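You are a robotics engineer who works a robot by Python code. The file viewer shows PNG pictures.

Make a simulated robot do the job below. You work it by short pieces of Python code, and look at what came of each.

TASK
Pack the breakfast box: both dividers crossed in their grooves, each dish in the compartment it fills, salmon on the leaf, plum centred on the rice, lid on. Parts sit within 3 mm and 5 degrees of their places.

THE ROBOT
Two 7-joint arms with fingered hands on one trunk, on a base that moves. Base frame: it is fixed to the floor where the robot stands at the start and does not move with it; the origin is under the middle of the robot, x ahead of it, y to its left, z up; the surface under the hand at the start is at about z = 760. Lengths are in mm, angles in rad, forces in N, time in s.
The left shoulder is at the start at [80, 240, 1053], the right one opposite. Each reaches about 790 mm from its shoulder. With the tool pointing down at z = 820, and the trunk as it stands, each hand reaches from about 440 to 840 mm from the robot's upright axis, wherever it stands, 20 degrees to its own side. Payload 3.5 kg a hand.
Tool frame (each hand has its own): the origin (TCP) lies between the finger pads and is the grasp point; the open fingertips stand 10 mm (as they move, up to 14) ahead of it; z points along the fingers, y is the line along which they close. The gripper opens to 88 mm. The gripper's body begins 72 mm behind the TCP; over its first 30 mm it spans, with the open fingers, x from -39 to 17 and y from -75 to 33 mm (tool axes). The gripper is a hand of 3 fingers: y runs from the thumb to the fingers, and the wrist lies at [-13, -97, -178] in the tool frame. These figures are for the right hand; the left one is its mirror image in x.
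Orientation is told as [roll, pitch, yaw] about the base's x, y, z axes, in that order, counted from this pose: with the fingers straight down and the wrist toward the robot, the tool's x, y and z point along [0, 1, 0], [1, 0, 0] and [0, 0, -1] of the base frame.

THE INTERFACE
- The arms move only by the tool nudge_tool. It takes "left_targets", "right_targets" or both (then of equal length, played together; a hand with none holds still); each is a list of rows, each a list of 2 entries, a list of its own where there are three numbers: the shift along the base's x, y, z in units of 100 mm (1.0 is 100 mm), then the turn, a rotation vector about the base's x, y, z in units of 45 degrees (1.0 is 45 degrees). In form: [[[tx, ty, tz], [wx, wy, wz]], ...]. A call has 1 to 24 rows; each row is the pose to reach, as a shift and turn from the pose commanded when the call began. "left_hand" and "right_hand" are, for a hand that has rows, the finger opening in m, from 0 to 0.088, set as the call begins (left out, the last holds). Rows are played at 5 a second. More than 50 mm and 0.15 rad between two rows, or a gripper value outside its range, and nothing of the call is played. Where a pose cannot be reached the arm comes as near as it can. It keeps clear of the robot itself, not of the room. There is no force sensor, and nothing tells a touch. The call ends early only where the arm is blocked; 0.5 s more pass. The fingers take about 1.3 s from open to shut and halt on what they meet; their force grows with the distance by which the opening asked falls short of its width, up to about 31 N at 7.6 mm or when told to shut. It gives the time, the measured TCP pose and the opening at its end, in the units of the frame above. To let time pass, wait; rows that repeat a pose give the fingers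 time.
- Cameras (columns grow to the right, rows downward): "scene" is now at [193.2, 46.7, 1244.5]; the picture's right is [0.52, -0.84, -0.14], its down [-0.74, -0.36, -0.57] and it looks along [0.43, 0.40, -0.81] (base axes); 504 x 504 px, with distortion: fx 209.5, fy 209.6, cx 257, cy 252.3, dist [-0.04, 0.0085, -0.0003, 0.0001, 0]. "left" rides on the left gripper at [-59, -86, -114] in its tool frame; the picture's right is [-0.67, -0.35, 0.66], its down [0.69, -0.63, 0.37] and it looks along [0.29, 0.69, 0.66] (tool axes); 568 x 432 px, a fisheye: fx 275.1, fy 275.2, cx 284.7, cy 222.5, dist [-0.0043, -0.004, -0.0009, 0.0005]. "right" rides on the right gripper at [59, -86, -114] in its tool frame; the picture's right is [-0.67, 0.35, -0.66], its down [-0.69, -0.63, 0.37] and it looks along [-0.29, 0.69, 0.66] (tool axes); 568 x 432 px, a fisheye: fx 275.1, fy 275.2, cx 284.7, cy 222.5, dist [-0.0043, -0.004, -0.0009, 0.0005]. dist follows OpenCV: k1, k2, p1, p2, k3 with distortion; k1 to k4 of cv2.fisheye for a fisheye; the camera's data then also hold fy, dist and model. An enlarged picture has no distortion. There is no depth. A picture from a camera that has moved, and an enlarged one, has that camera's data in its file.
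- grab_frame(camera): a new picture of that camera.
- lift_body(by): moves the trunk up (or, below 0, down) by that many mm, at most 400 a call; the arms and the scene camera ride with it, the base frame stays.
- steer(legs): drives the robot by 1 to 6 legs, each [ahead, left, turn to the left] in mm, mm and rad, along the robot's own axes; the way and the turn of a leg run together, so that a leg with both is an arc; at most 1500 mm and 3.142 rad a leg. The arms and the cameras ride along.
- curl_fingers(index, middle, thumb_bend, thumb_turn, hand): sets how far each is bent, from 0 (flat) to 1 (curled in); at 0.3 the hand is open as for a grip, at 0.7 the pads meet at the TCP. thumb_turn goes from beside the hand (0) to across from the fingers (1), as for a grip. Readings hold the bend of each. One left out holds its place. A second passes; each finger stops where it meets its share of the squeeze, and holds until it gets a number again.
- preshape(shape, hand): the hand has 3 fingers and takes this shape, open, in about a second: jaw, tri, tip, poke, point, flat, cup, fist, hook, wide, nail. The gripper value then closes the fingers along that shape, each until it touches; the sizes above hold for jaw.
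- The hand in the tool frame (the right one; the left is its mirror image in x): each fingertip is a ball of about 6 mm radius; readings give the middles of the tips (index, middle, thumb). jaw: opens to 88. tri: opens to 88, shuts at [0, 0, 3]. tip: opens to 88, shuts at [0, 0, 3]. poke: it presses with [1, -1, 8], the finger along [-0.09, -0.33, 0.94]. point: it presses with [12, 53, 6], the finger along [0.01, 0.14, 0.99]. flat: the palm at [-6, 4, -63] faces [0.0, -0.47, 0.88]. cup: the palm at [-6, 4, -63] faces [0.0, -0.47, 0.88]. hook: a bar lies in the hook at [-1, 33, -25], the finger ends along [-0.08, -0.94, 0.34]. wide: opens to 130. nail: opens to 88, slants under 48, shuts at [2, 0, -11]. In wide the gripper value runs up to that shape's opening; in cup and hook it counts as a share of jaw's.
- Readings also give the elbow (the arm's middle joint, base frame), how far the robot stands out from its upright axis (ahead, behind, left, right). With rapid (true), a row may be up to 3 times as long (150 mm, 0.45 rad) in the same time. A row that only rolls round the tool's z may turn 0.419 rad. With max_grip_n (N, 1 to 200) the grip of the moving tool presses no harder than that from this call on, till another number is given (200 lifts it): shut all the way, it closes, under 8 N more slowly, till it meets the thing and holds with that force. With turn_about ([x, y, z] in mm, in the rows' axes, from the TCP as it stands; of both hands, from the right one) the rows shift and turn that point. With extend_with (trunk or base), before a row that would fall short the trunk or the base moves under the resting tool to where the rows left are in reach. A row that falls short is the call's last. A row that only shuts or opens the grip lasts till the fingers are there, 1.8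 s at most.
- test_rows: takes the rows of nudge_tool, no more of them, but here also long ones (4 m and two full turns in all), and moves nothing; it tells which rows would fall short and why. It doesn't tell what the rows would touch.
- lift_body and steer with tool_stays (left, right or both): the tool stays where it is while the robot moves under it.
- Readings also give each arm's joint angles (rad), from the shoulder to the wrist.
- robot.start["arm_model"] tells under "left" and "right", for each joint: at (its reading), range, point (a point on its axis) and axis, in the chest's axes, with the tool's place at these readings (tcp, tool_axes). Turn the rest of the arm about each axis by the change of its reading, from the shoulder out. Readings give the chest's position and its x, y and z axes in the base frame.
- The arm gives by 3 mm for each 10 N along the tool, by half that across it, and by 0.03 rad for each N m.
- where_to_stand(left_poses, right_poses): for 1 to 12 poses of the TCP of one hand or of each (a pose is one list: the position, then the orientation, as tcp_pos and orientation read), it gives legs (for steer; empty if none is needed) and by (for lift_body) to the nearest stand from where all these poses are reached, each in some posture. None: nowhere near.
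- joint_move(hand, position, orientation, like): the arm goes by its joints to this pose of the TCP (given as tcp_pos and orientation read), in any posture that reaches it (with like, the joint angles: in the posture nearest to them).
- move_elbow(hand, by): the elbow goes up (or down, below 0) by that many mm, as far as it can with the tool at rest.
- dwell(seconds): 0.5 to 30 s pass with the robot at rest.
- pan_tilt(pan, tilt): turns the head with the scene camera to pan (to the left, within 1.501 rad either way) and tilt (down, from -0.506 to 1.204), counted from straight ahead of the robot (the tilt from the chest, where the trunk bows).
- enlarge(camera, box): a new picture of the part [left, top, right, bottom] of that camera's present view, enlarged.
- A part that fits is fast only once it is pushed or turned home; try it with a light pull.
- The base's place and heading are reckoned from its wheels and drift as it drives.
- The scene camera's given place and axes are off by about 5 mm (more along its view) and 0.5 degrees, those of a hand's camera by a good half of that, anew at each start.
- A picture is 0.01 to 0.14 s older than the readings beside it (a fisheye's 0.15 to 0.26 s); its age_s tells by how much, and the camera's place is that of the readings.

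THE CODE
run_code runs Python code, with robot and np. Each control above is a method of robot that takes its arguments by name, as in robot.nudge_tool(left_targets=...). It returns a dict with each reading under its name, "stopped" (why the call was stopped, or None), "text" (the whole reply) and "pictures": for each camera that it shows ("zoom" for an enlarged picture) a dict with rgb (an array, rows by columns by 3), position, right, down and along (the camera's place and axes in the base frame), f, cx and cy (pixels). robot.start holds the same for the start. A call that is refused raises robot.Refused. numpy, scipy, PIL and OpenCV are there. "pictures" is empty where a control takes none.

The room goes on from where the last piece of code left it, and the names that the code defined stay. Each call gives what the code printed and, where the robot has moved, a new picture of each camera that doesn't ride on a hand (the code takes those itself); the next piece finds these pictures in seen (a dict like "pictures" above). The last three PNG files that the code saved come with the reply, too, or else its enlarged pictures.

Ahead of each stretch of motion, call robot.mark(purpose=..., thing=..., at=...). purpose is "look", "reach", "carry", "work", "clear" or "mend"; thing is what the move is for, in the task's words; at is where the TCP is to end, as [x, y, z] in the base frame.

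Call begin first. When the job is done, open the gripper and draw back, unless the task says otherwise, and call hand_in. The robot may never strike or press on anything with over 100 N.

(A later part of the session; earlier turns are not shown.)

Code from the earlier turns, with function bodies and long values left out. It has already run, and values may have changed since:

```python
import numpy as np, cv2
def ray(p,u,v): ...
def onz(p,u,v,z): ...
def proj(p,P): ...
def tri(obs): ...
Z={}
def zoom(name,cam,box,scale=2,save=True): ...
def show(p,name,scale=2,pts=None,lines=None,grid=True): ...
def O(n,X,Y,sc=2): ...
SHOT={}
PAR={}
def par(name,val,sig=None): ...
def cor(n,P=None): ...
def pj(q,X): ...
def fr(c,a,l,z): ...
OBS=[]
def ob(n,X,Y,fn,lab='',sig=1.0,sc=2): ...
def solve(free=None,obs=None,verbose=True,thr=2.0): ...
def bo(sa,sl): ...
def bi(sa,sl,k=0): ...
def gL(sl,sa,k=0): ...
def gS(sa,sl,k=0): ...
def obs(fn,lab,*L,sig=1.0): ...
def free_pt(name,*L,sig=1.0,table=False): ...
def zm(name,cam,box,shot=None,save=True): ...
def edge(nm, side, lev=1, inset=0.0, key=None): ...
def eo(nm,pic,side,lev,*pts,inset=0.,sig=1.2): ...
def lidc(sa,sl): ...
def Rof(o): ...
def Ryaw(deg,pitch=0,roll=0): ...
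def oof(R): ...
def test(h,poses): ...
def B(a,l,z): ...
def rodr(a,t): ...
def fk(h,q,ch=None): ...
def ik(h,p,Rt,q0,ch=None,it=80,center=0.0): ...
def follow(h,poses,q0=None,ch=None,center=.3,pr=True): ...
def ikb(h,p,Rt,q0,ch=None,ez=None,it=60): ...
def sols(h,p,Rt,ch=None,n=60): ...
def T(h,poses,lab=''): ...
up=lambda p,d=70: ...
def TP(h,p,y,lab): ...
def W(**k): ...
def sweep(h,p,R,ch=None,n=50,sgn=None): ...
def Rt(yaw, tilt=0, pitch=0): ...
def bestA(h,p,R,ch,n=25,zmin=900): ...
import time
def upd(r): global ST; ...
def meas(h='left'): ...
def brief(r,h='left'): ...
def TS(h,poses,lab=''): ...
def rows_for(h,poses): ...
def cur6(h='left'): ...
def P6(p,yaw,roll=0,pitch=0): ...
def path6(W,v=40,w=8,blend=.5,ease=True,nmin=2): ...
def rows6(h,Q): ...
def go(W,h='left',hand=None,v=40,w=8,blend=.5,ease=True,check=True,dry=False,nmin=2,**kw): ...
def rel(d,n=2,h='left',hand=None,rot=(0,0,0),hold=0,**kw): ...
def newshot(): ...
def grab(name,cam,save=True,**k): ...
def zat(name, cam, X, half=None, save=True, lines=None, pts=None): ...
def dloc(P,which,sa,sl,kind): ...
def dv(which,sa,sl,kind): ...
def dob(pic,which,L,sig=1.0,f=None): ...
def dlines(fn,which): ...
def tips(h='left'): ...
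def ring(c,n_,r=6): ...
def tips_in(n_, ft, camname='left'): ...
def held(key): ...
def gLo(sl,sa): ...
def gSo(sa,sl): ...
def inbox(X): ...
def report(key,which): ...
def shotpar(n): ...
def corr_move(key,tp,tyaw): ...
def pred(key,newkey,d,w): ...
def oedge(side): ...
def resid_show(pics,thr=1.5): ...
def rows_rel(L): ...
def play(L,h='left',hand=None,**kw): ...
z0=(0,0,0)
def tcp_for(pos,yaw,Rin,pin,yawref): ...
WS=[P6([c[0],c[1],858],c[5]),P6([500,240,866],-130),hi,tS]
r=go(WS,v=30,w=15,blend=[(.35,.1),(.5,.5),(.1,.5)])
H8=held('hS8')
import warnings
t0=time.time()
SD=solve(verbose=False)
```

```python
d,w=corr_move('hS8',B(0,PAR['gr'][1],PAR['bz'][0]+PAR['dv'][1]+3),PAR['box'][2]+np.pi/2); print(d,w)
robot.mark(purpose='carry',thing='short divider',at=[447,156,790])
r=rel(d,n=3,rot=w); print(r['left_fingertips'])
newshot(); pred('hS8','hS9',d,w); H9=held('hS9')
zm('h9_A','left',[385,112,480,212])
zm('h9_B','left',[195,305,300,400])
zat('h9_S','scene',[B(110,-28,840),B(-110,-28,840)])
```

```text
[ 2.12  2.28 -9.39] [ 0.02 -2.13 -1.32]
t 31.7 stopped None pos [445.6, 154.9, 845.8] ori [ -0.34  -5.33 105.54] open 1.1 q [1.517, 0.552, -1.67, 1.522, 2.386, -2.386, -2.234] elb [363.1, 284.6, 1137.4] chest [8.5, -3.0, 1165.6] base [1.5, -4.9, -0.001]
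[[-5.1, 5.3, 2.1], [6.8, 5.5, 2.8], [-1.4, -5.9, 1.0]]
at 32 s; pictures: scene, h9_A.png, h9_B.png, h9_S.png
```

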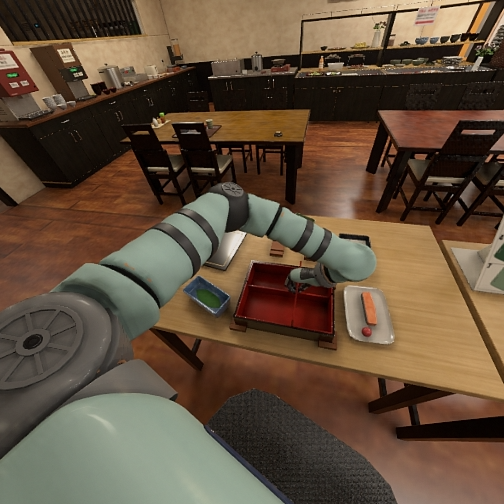

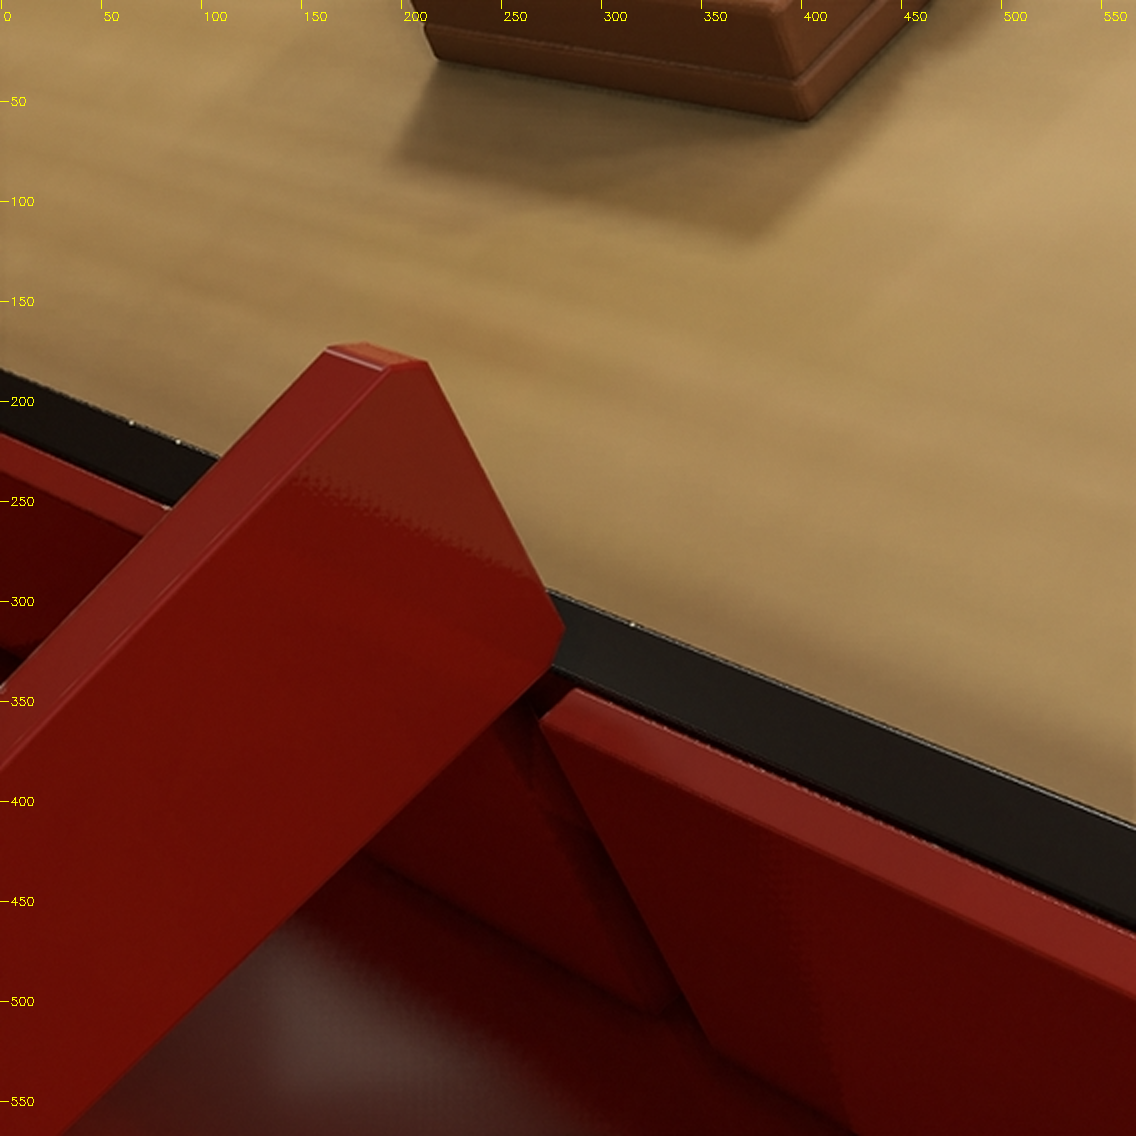

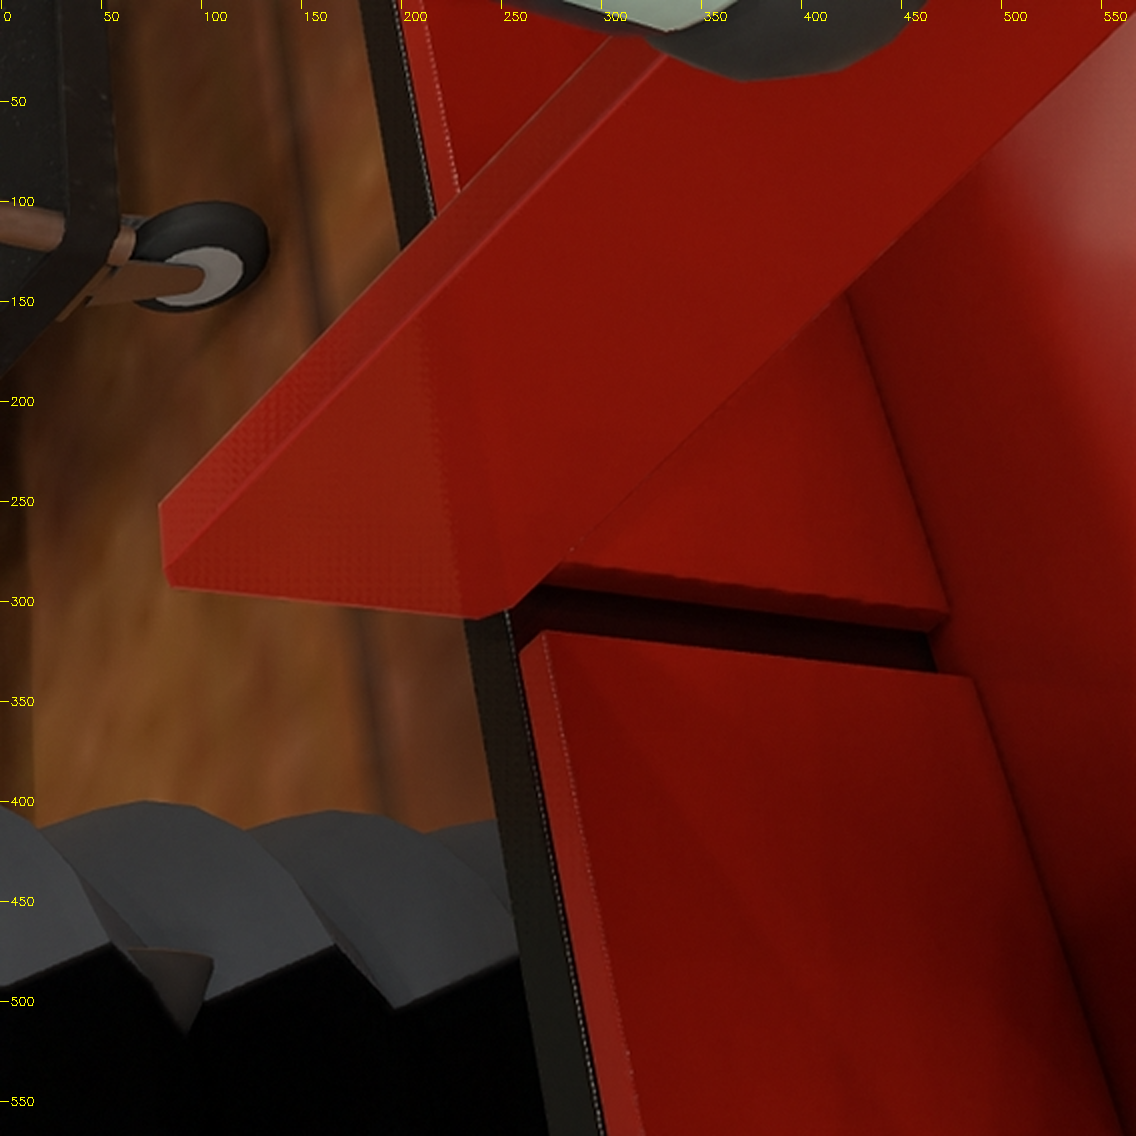

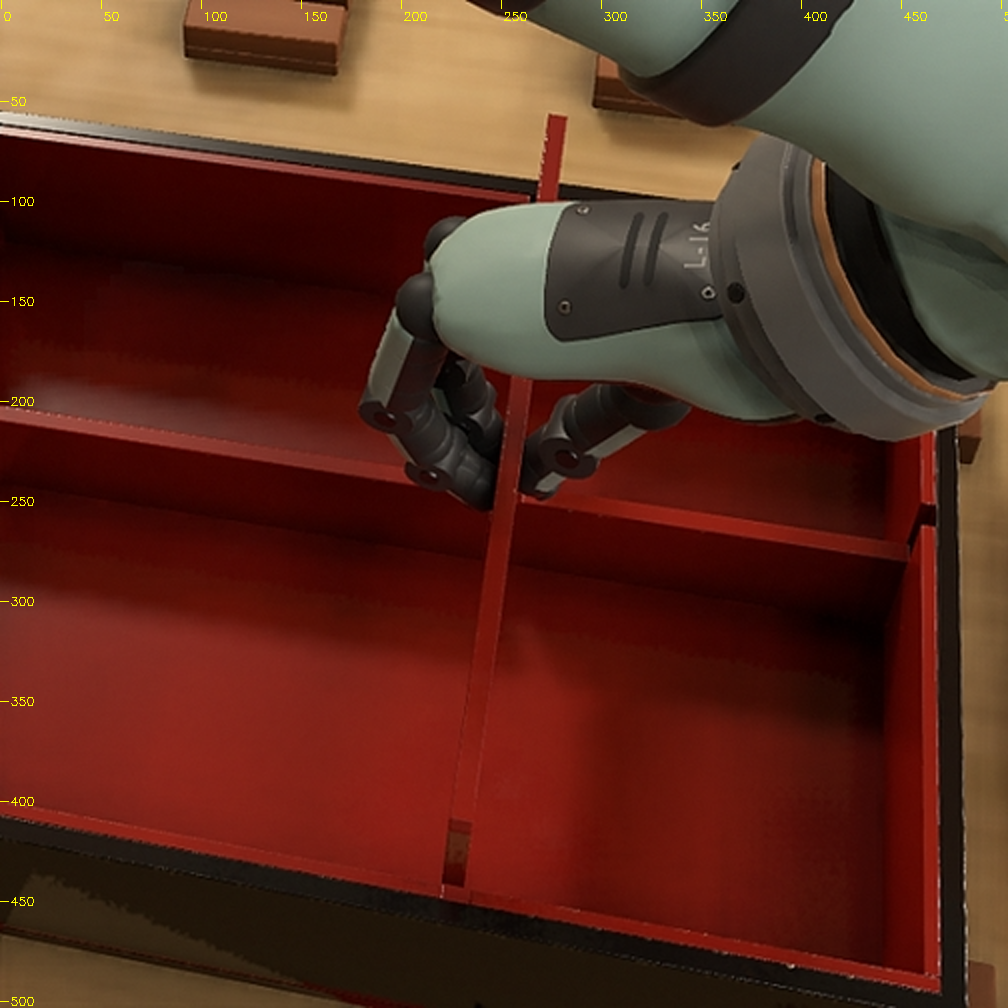

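```python
dob('h9_A','S',[(1,-1,'top',326,348),(-1,-1,'top',390,370),(1,-1,'et',366,342),(-1,-1,'et',428,362),(-1,-1,'eb',565,628),(-1,-1,'bot',551,667)],f=H9)
dob('h9_B','S',[(1,1,'top',159,505),(-1,1,'top',164,570),(-1,1,'et',173,587),(-1,1,'eb',480,619),(-1,1,'bot',517,605)],f=H9)
dob('h9_S','S',[(1,-1,'top',548,115),(-1,-1,'top',567,117),(1,1,'bot',444,883),(-1,1,'bot',464,886)],f=H9,sig=1.3)
obs(gS(1,-1),'gBr',('h9_A',539,720)); obs(gSo(1,-1),'gBro',('h9_A',577,688)); obs(gS(1,-1,1),'gBrb',('h9_A',714,1046),sig=2)
obs(gS(-1,-1),'gFr',('h9_B',544,631),('h9_S',470,891)); obs(gSo(-1,-1),'gFro',('h9_B',520,653)); obs(gS(-1,1,1),'gFlb',('h9_B',948,610),sig=1.5); obs(gS(-1,-1,1),'gFrb',('h9_B',972,677),sig=1.5)
obs(oedge('B'),'oB',('h9_A',2,368),('h9_A',1130,824),('h9_S',2,111),('h9_S',670,196)); obs(oedge('F'),'oF',('h9_B',358,5),('h9_B',548,1130))
obs(gL(-1,-1),'gRf',('h9_S',922,524)); obs(gS(-1,1),'gFl',('h9_S',442,887)); obs(bi(-1,-1),'iFR',('h9_S',923,975)); obs(gS(1,1),'gBl',('h9_S',530,203),sig=1.5)
def local(pics,keys):
    for n in pics: shotpar(n)
    fr_=list(keys)+list({'sh_'+SHOT[n] for n in pics})
    SD=solve(free=fr_,obs=[o for o in OBS if o[0] in pics],verbose=False); resid_show(pics)
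    for k in fr_: print(k,np.round(PAR[k],4).tolist(),np.round(SD[k],3).tolist())
local(('h9_A','h9_B','h9_S'),['hS9']); report('hS9','S')
d,w=corr_move('hS9',B(0,PAR['gr'][1],PAR['hS9'][2]),PAR['box'][2]+np.pi/2); print(d,w)
```

```text
res h9_S S11bot [-1.47 -0.87]
  res h9_A gBrb [1.39 2.54]
  res h9_S gFl [ 1.   -1.27]
hS9 [448.7306, 156.2746, 850.4442, 1.8951, -0.0011, -0.0119] [0.162, 0.188, 0.159, 0.002, 0.004, 0.002]
sh_scene9 [0.1683, -0.0398, 0.483, -0.0002, -0.0, -0.0] [0.449, 0.454, 0.567, 0.001, 0.001, 0.001]
sh_left9 [1.2964, 0.2831, 0.0108, 0.0006, 0.0012, -0.0] [0.308, 0.252, 0.132, 0.001, 0.001, 0.001]
angles [89.21 -0.06 -0.68]
1 top [-100.71  -26.78  847.21] bottom [-100.38  -26.75  819.22]
-1 top [101.72 -29.56 849.63] bottom [102.06 -29.53 821.64]
[-0.48 -0.23  0.04] [-0.28  0.63  0.79]
at 32 s; pictures: none, as the robot has not moved
```

```python
ref=Z['h9_B']['rgb'].astype(np.float32).mean(2)
def shift(a,b,box):
    x0,y0,x1,y1=box; t=a[y0:y1,x0:x1]; res=cv2.matchTemplate(b[y0-25:y1+25,x0-25:x1+25],t,cv2.TM_CCOEFF_NORMED); _,m,_,loc=cv2.minMaxLoc(res); return loc[0]-25,loc[1]-25,round(m,3)
for i in range(6):
    rr=robot.enlarge(camera='left',box=[195,305,300,400]); im=rr['pictures']['zoom']['rgb'].astype(np.float32).mean(2)
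    print(rr.get('time'),rr['text'][:80],shift(ref,im,(72,235,130,305)),shift(ref,im,(245,305,300,360)))
    time.sleep(.3)
rr=robot.grab_frame(camera='left'); print(rr['text'][:600])
```

```text
None 4.29 times; it has an f, cx and cy of its own (0, 0, 0.989) (0, 0, 0.998)
None 4.29 times; it has an f, cx and cy of its own (0, 0, 0.99) (0, 0, 0.998)
None 4.29 times; it has an f, cx and cy of its own (0, 0, 0.99) (0, 0, 0.998)
None 4.29 times; it has an f, cx and cy of its own (0, 0, 0.99) (0, 0, 0.998)
None 4.29 times; it has an f, cx and cy of its own (0, 0, 0.99) (0, 0, 0.998)
None 4.29 times; it has an f, cx and cy of its own (0, 0, 0.99) (0, 0, 0.998)
taken
at 32 s; pictures: 161_zoom.png, 162_zoom.png, 163_zoom.png
```

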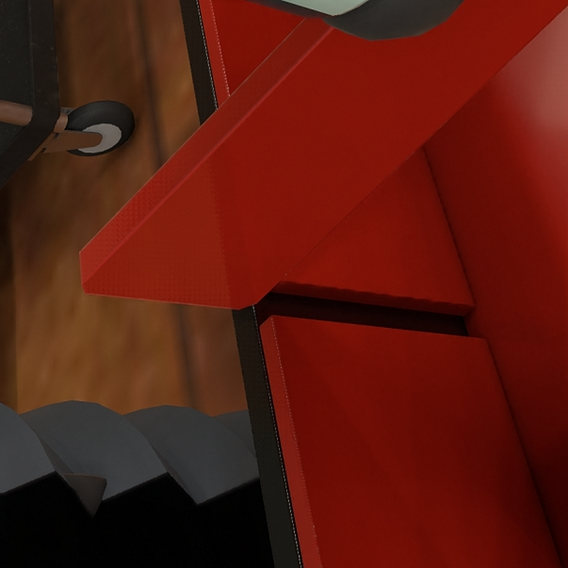

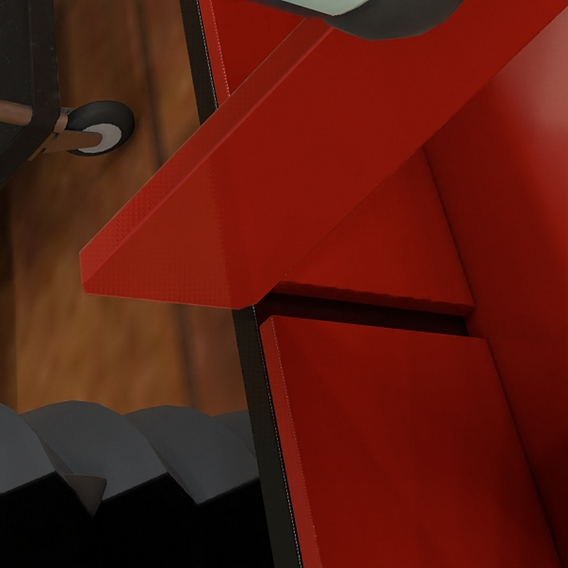

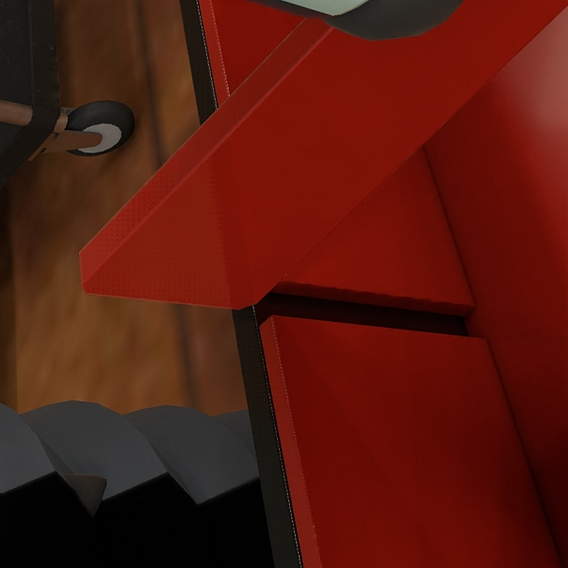

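```python
robot.mark(purpose='carry',thing='short divider',at=[446,155,790])
r=play([(d,w),(d+[0,0,-1.5],w),(d+[0,0,-4.5],w),(d+[0,0,-8],w)])
print(r['left_fingertips'])
newshot(); pred('hS9','hS10',d+[0,0,-8],w); H10=held('hS10')
zm('h10_A','left',[385,112,480,212])
zm('h10_B','left',[195,305,300,400])
zat('h10_S','scene',[B(110,-28,840),B(-110,-28,840)])
```

```text
t 32.8 stopped None pos [444.6, 154.7, 840.0] ori [  0.    -5.27 106.57] open 1.0 q [1.504, 0.541, -1.667, 1.492, 2.386, -2.382, -2.241] elb [362.8, 284.7, 1131.9] chest [7.4, -0.6, 1165.6] base [1.5, -4.9, -0.001]
[[-5.1, 5.3, 2.1], [9.2, 5.3, 3.4], [-1.4, -5.9, 1.0]]
at 33 s; pictures: scene, h10_A.png, h10_B.png, h10_S.png
```

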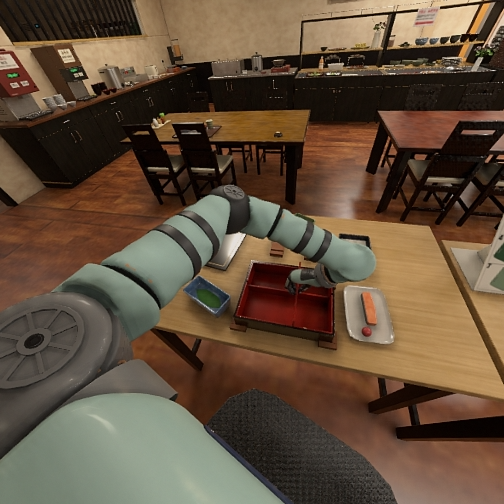

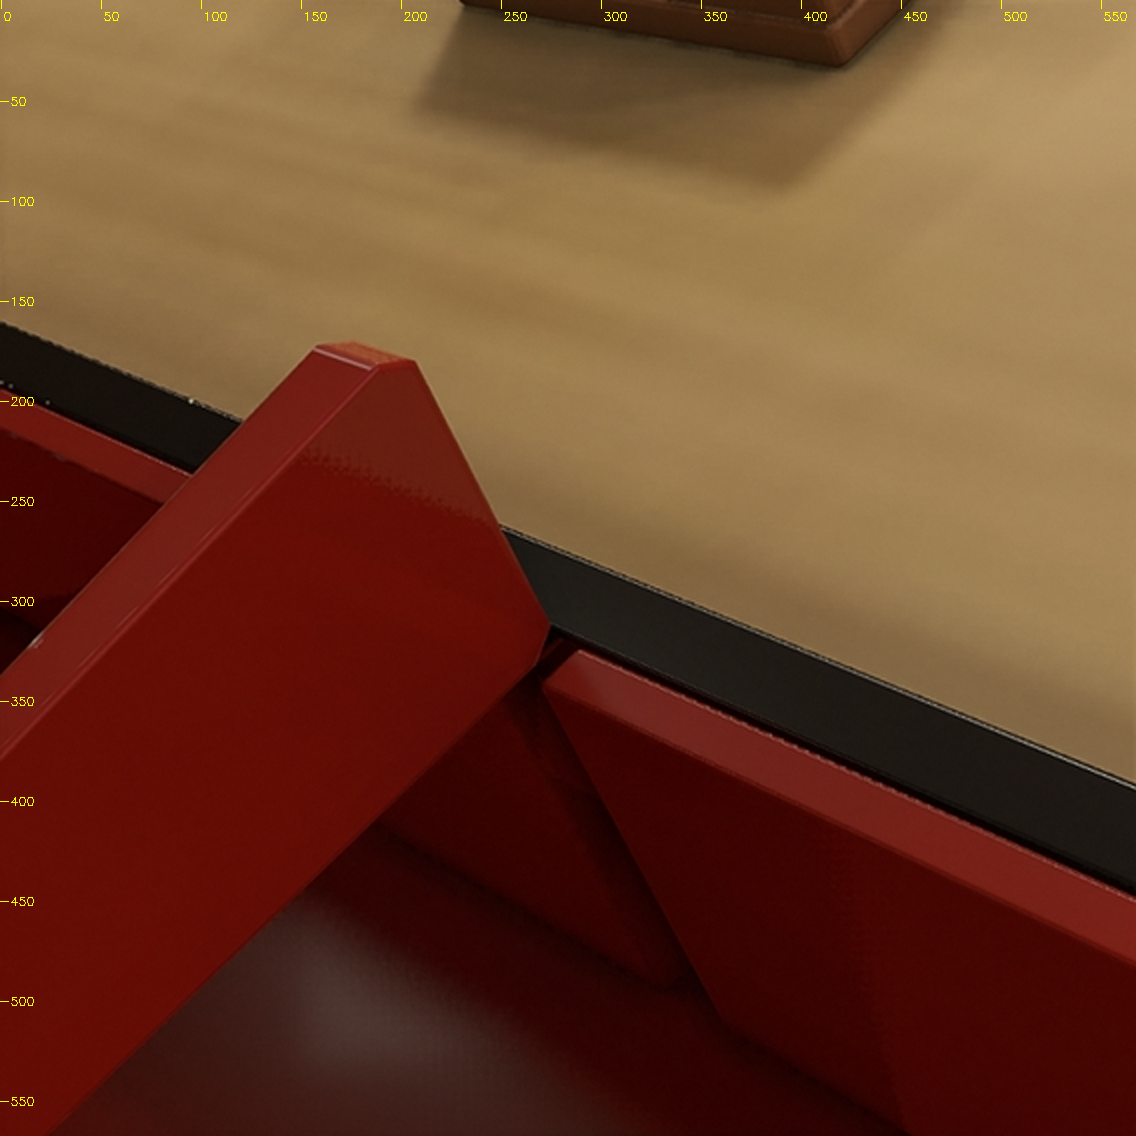

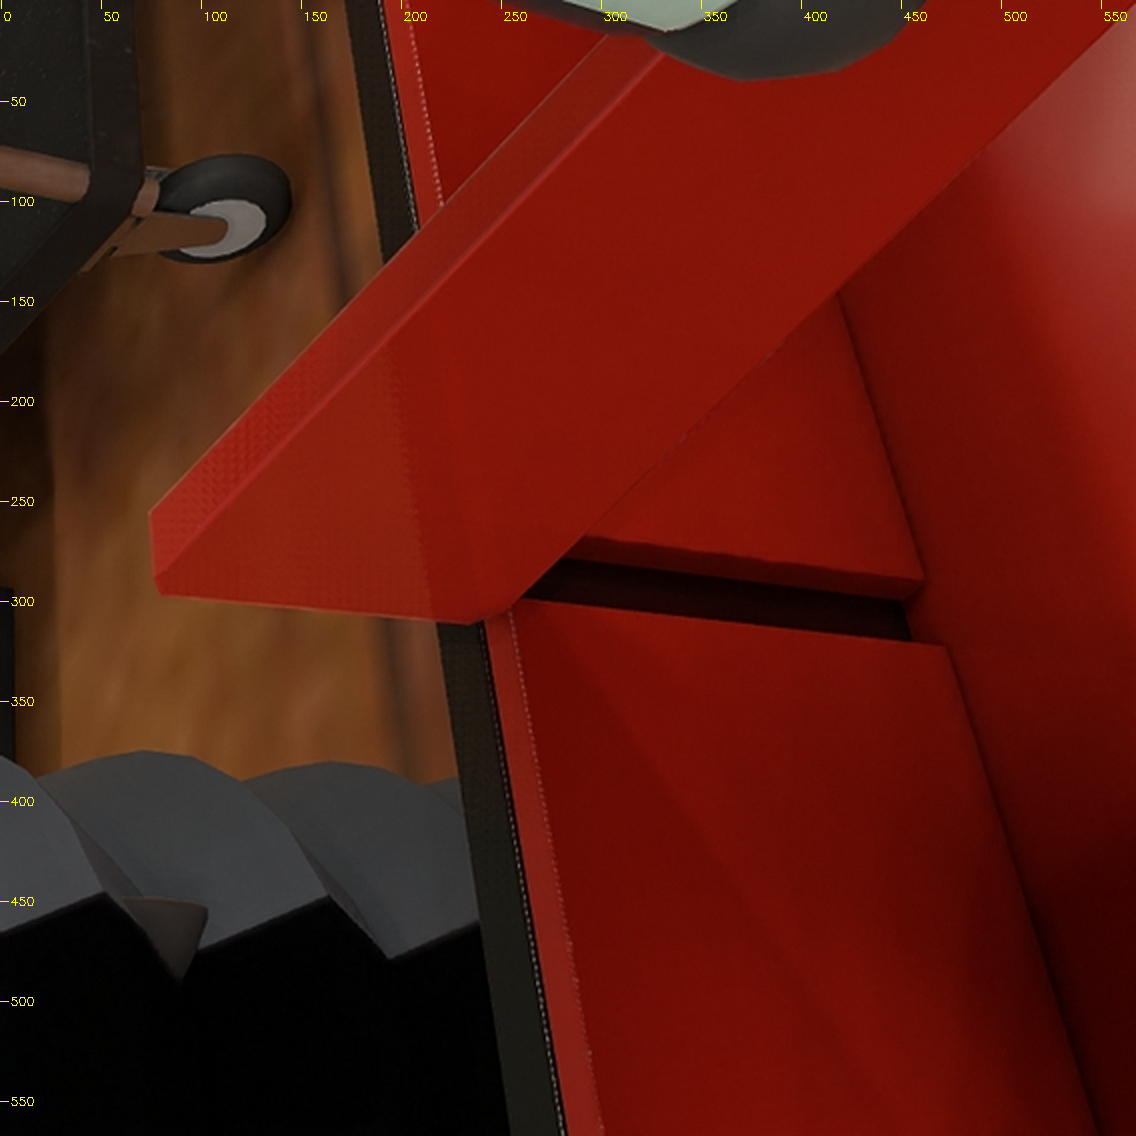

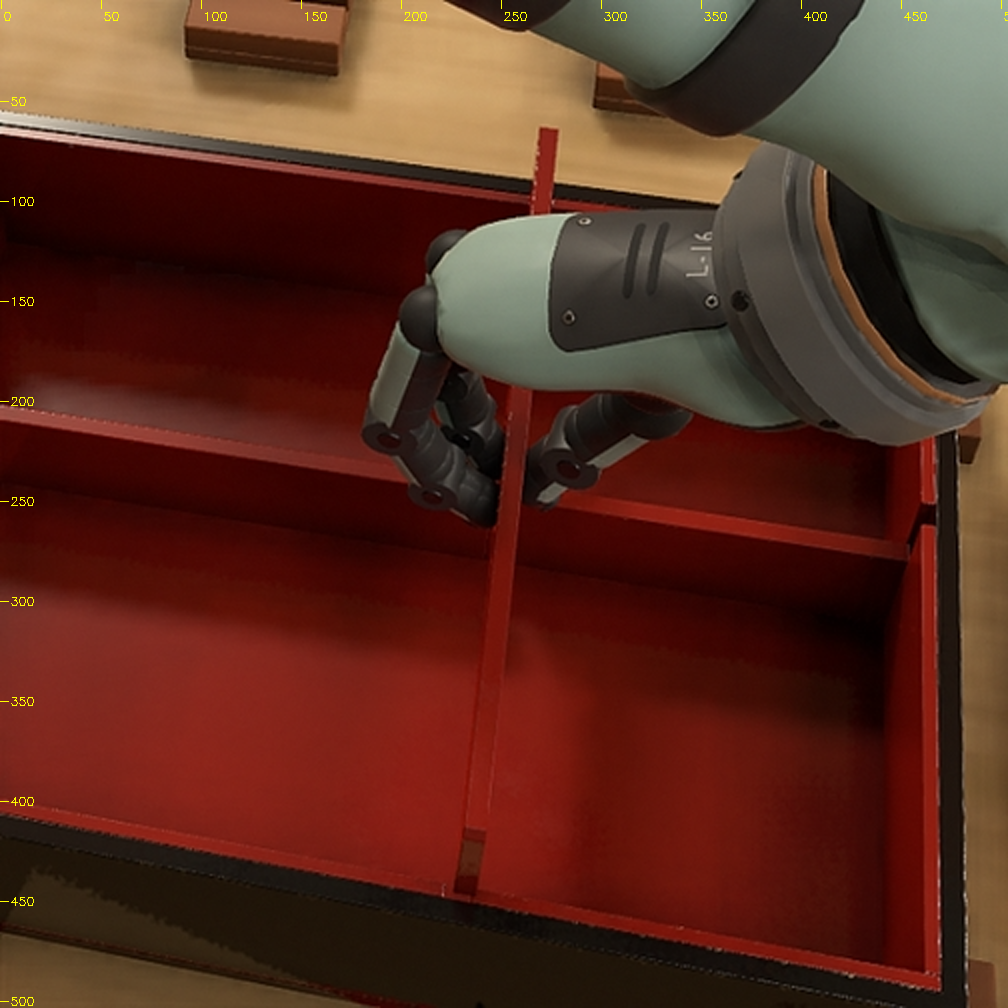

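```python
dob('h10_A','S',[(1,-1,'top',314,347),(-1,-1,'top',378,369),(1,-1,'et',353,342),(-1,-1,'et',415,361),(-1,-1,'eb',550,626),(-1,-1,'bot',535,666)],f=H10)
dob('h10_B','S',[(1,1,'top',149,513),(-1,1,'top',154,578),(-1,1,'et',162,595),(-1,1,'eb',471,625),(-1,1,'bot',508,612)],f=H10)
dob('h10_S','S',[(1,-1,'top',539,127),(-1,-1,'top',558,129),(1,1,'bot',456,893),(-1,1,'bot',476,896)],f=H10,sig=1.3)
obs(gS(1,-1),'gBr',('h10_A',542,682)); obs(gSo(1,-1),'gBro',('h10_A',580,650)); obs(gS(1,-1,1),'gBrb',('h10_A',722,1018),sig=2)
obs(gS(-1,1,1),'gFlb',('h10_B',924,579),sig=1.5); obs(gS(-1,-1,1),'gFrb',('h10_B',946,646),sig=1.5)
obs(lambda P:(gS(-1,-1,0)(P),gS(-1,-1,1)(P)),'gFre',('h10_B',530,599))
obs(oedge('B'),'oB',('h10_A',2,321),('h10_A',1130,783),('h10_S',2,111),('h10_S',670,196)); obs(oedge('F'),'oF',('h10_B',350,5),('h10_B',512,1130))
obs(gL(-1,-1),'gRf',('h10_S',922,524)); obs(gS(-1,1),'gFl',('h10_S',443,886)); obs(bi(-1,-1),'iFR',('h10_S',923,975))
local(('h10_A','h10_B','h10_S'),['hS10']); report('hS10','S')
d,w=corr_move('hS10',B(0,PAR['gr'][1],PAR['hS10'][2]),PAR['box'][2]+np.pi/2); print(d,w)
```

```text
res h10_S S11bot [-1.48 -0.77]
  res h10_A gBrb [2.07 3.52]
  res h10_S gFl [ 1.26 -1.43]
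hS10 [448.2264, 155.787, 846.7481, 1.9201, -0.0068, -0.0008] [0.156, 0.197, 0.169, 0.002, 0.004, 0.002]
sh_left10 [-0.6024, 1.2284, -0.141, -0.0001, -0.001, -0.0001] [0.296, 0.251, 0.142, 0.001, 0.001, 0.001]
sh_scene10 [0.1504, -0.1132, 0.5043, -0.0001, -0.0, -0.0001] [0.454, 0.458, 0.588, 0.001, 0.001, 0.001]
angles [90.65 -0.39 -0.05]
1 top [-101.38  -29.59  844.64] bottom [-101.36  -29.4   816.65]
-1 top [101.07 -27.31 844.81] bottom [101.09 -27.12 816.81]
[0.05 0.32 0.  ] [-0.38 -0.09 -0.65]
at 33 s; pictures: none, as the robot has not moved
```

```python
robot.mark(purpose='mend',thing='short divider',at=[445,155,836])
dd=np.array([.05,.3,0]); wl=np.array([-.3,-.08,0])
r=play([(dd+[0,0,3.3],wl+[0,0,-.2]),(dd+[0,0,3.3],wl+[0,0,-.55]),(dd+[0,0,3.1],wl+[0,0,-.9]),(dd+[0,0,2.6],wl+[0,0,-.7]),(dd+[0,0,1.2],wl+[0,0,-.65]),(dd+[0,0,-1],wl+[0,0,-.65])])
print(r['left_fingertips'])
newshot()
zm('h11_A','left',[385,112,480,212])
zm('h11_B','left',[195,305,300,400])
```

```text
t 34.4 stopped None pos [444.8, 154.9, 840.0] ori [  0.4   -4.7  105.71] open 1.0 q [1.497, 0.548, -1.658, 1.501, 2.374, -2.382, -2.257] elb [362.7, 285.4, 1132.2] chest [7.0, -0.8, 1165.5] base [1.5, -4.9, -0.001]
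[[-5.1, 5.3, 2.1], [9.2, 5.3, 3.4], [-1.4, -5.9, 1.0]]
at 34 s; pictures: scene, h11_A.png, h11_B.png
```

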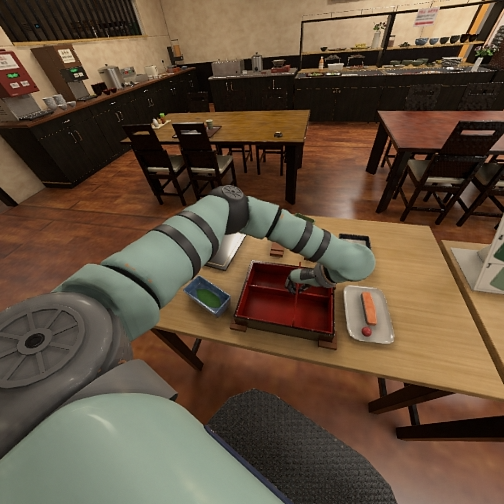

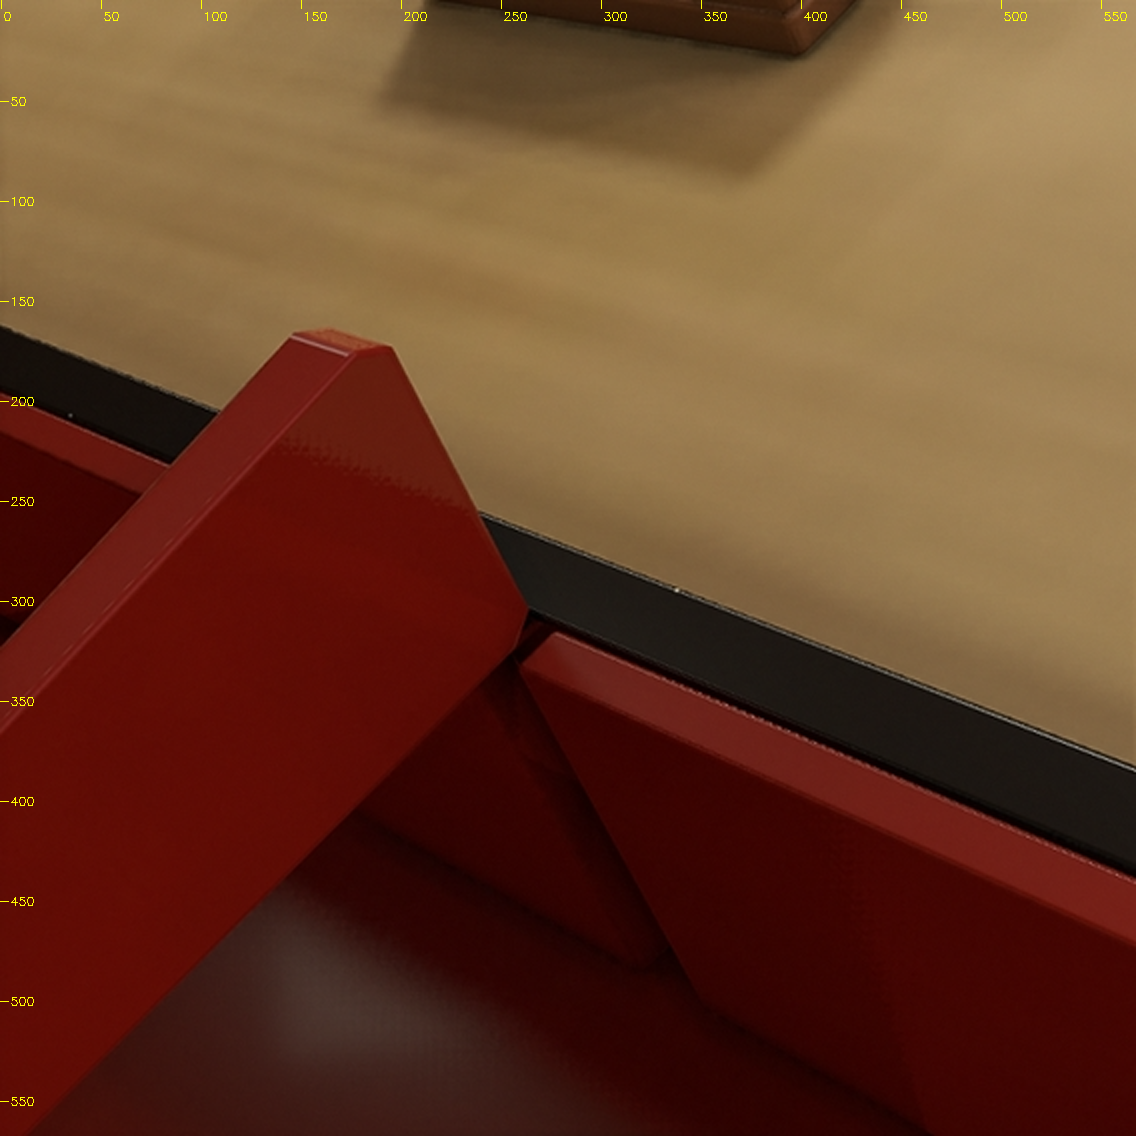

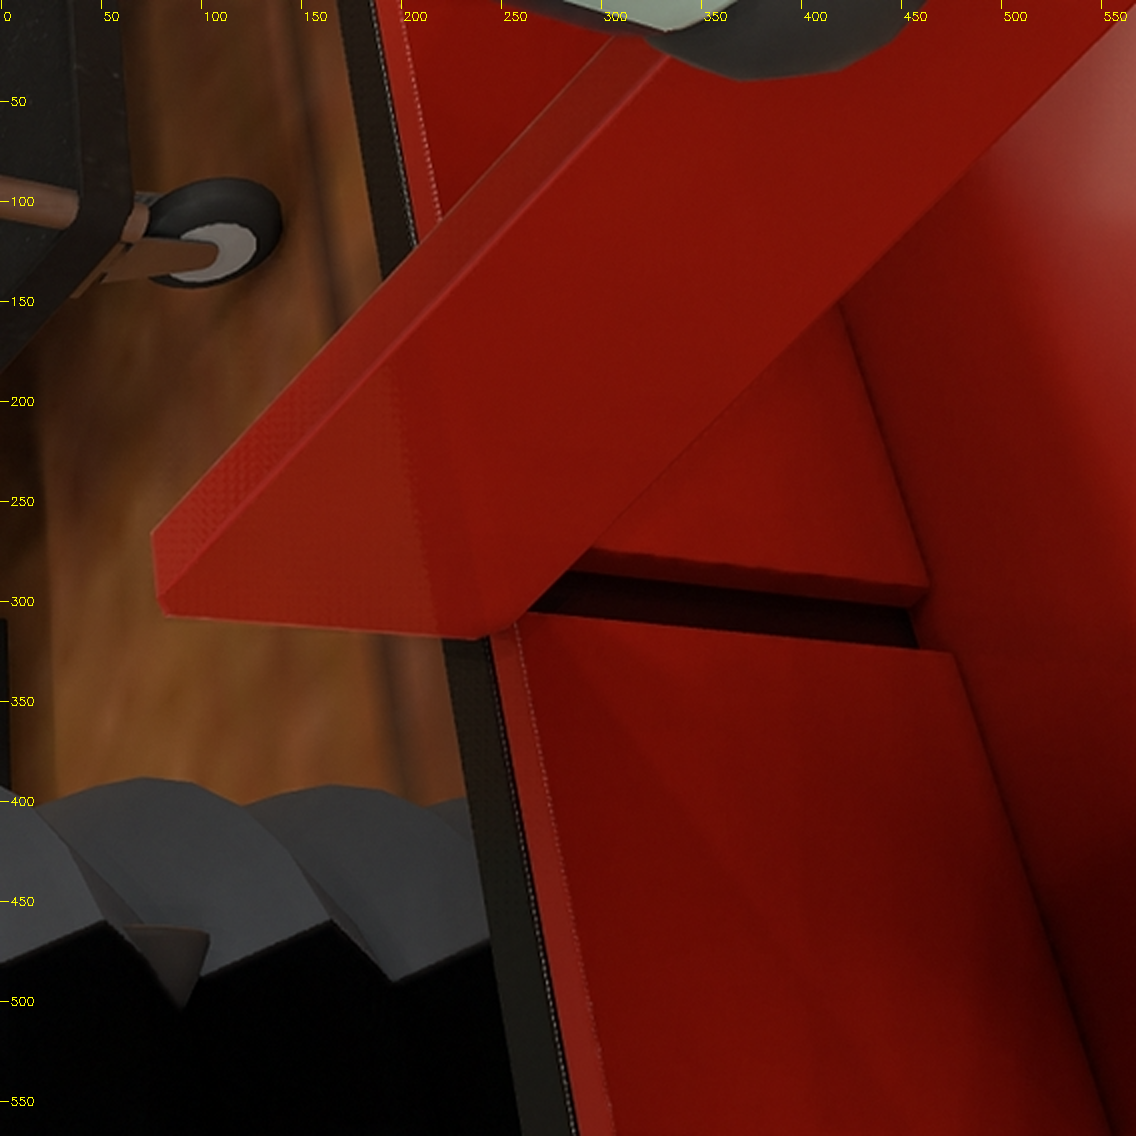

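```python
robot.mark(purpose='mend',thing='short divider',at=[445,155,843])
r=play([([0,0,4],z0),([0,0,6.5],z0)])
print(r['left_fingertips'])
newshot(); par('hS12',PAR['hS10']); H12=held('hS12')
zm('h12_A','left',[385,112,480,212])
zm('h12_B','left',[195,305,300,400])
zat('h12_S','scene',[B(110,-28,840),B(-110,-28,840)])
```

```text
t 35.2 stopped None pos [446.8, 155.1, 843.6] ori [  0.4   -4.81 105.71] open 1.0 q [1.508, 0.553, -1.662, 1.515, 2.382, -2.381, -2.25] elb [361.7, 286.7, 1133.6] chest [8.9, -1.7, 1165.4] base [1.5, -4.9, -0.001]
[[-5.1, 5.3, 2.1], [9.2, 5.3, 3.4], [-1.4, -5.9, 1.0]]
at 35 s; pictures: scene, h12_A.png, h12_B.png, h12_S.png
```

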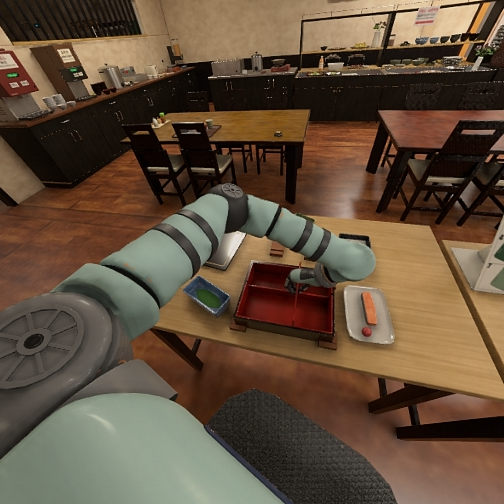

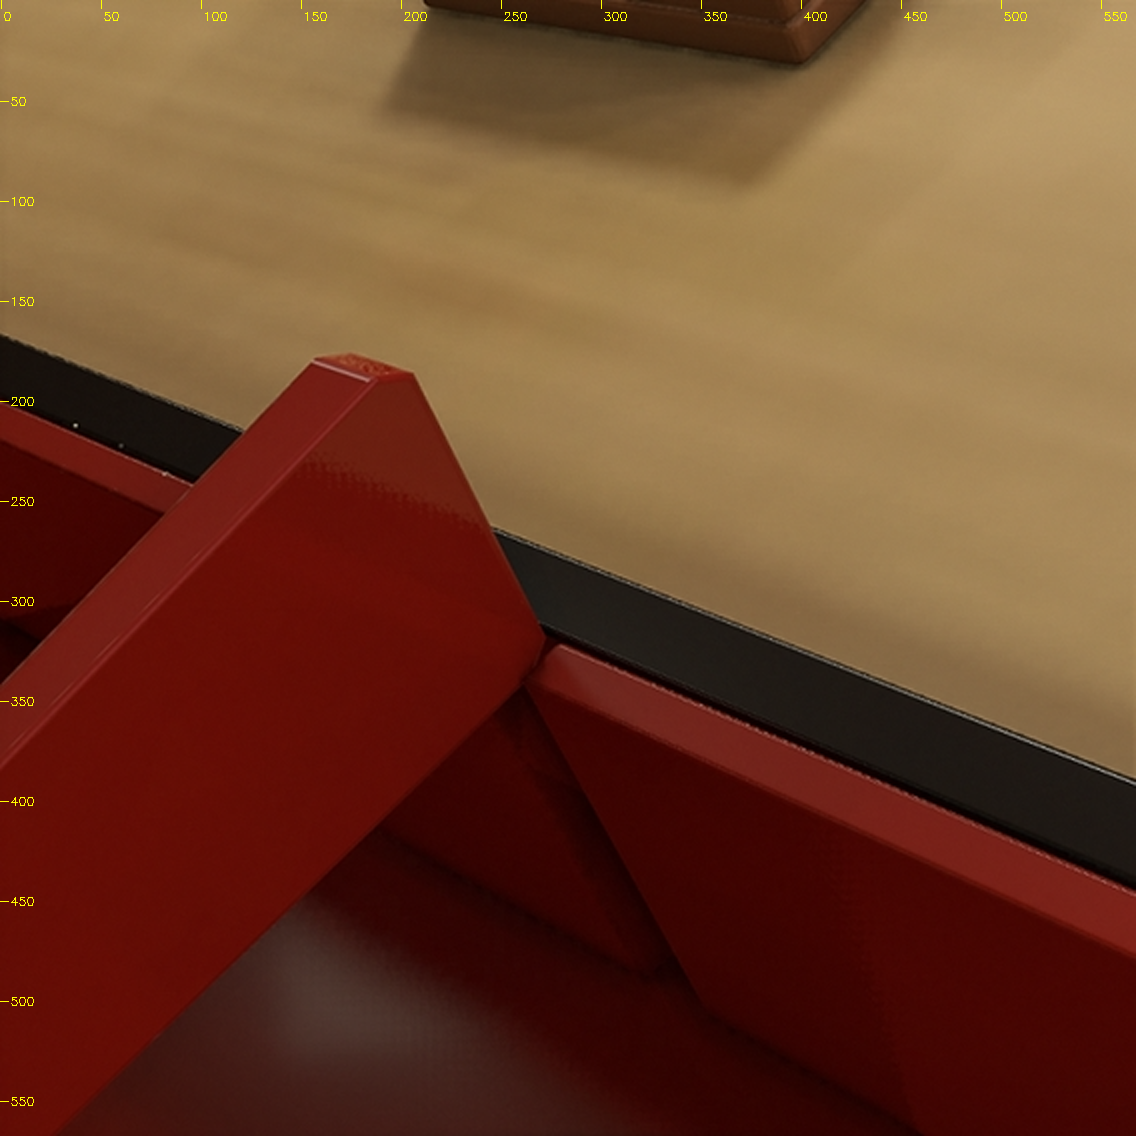

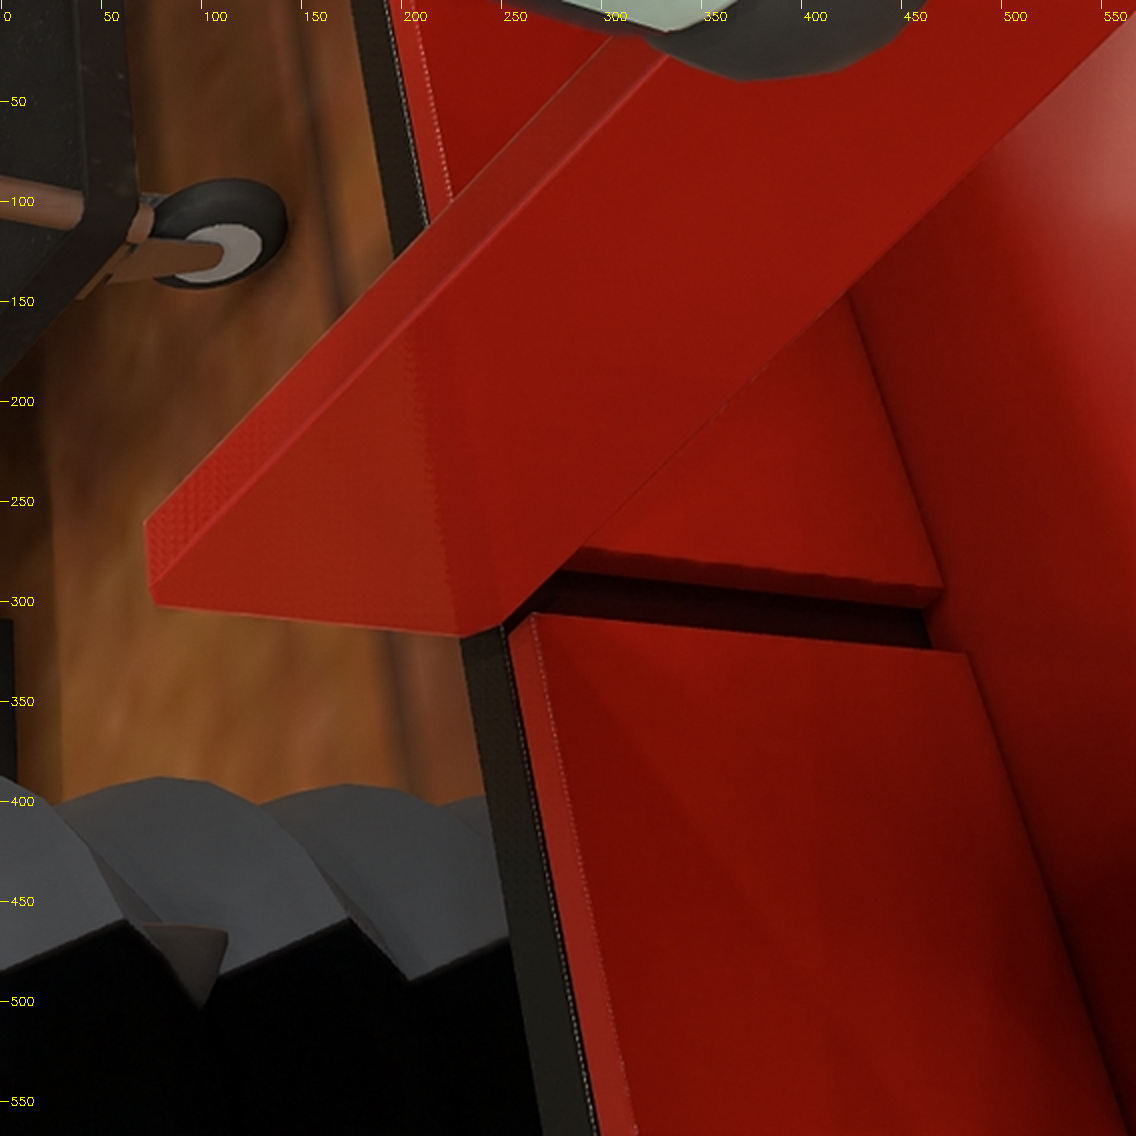

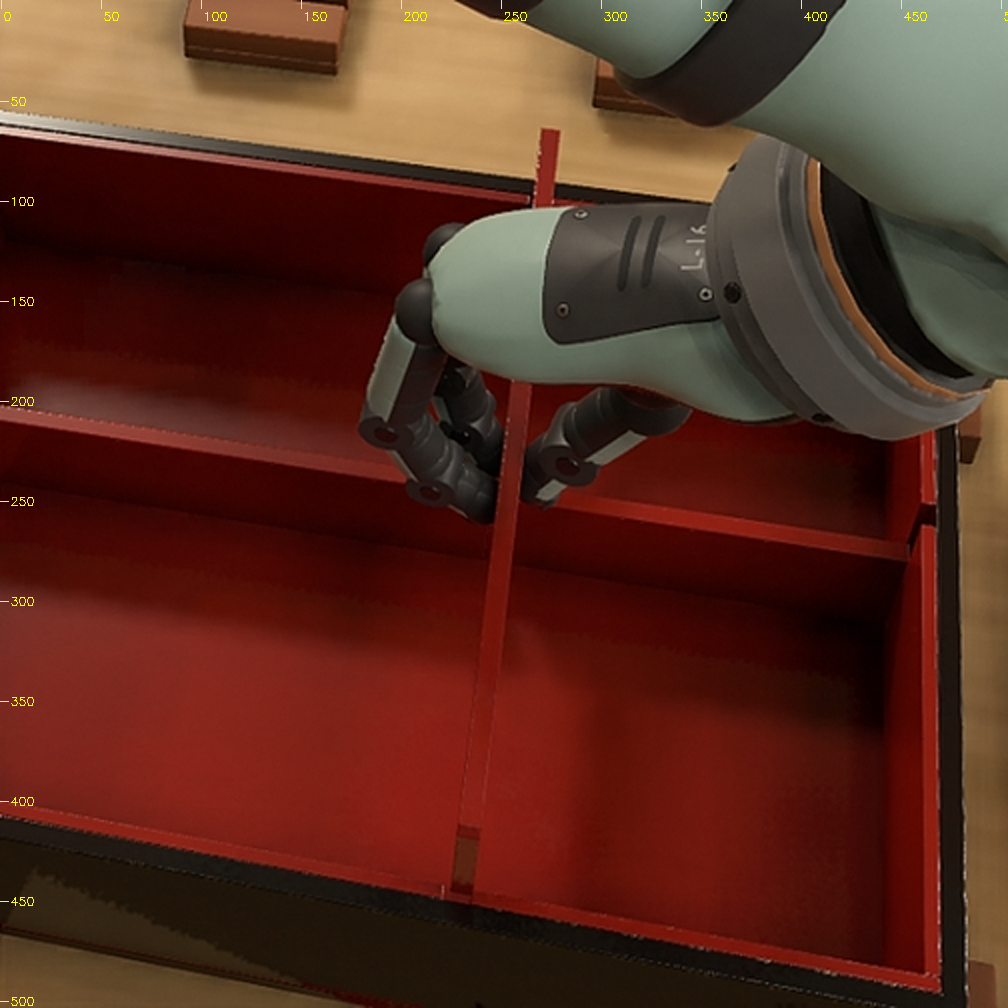

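```python
dob('h12_A','S',[(1,-1,'top',313,360),(-1,-1,'top',376,381),(1,-1,'et',351,353),(-1,-1,'et',414,373),(-1,-1,'eb',546,639),(-1,-1,'bot',531,678)],f=H12)
dob('h12_B','S',[(1,1,'top',144,522),(-1,1,'top',149,586),(-1,1,'et',157,604),(-1,1,'eb',465,637),(-1,1,'bot',502,623)],f=H12)
dob('h12_S','S',[(1,-1,'top',541,128),(-1,-1,'top',560,130),(1,1,'bot',452,890),(-1,1,'bot',472,893)],f=H12,sig=1.3)
obs(gSo(1,-1),'gBro',('h12_A',562,644)); obs(gS(1,-1,1),'gBrb',('h12_A',706,1009),sig=2); obs(gS(1,-1),'gBr',('h12_A',523,679),sig=2)
obs(gS(-1,1,1),'gFlb',('h12_B',943,586),sig=1.5); obs(gS(-1,-1,1),'gFrb',('h12_B',967,653),sig=1.5); obs(gS(-1,-1),'gFr',('h12_B',533,612)); obs(gSo(-1,-1),'gFro',('h12_B',509,635))
obs(oedge('B'),'oB',('h12_A',2,333),('h12_A',1130,776),('h12_S',2,111),('h12_S',670,196)); obs(oedge('F'),'oF',('h12_B',352,5),('h12_B',541,1130))
obs(gL(-1,-1),'gRf',('h12_S',922,524)); obs(gS(-1,1),'gFl',('h12_S',443,886)); obs(bi(-1,-1),'iFR',('h12_S',923,975))
local(('h12_A','h12_B','h12_S'),['hS12']); report('hS12','S')
d,w=corr_move('hS12',B(0,PAR['gr'][1],PAR['hS12'][2]),PAR['box'][2]+np.pi/2); print(d,w)
```

```text
res h12_A gBrb [1.79 1.3 ]
hS12 [448.2905, 155.7661, 847.5846, 1.9111, 0.0054, 0.0143] [0.164, 0.185, 0.16, 0.002, 0.004, 0.002]
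sh_left12 [2.3952, -0.5448, -0.1558, 0.0009, 0.0005, -0.0004] [0.296, 0.257, 0.131, 0.001, 0.001, 0.001]
sh_scene12 [0.0796, -0.017, 0.3528, -0.0002, -0.0001, 0.0] [0.449, 0.455, 0.557, 0.001, 0.001, 0.001]
angles [90.13  0.31  0.82]
1 top [-101.36  -28.73  847.01] bottom [-101.76  -28.88  819.02]
-1 top [101.09 -28.3  844.11] bottom [100.69 -28.46 816.12]
[ 0.03  0.39 -0.02] [ 0.57 -0.67 -0.12]
at 35 s; pictures: none, as the robot has not moved
```

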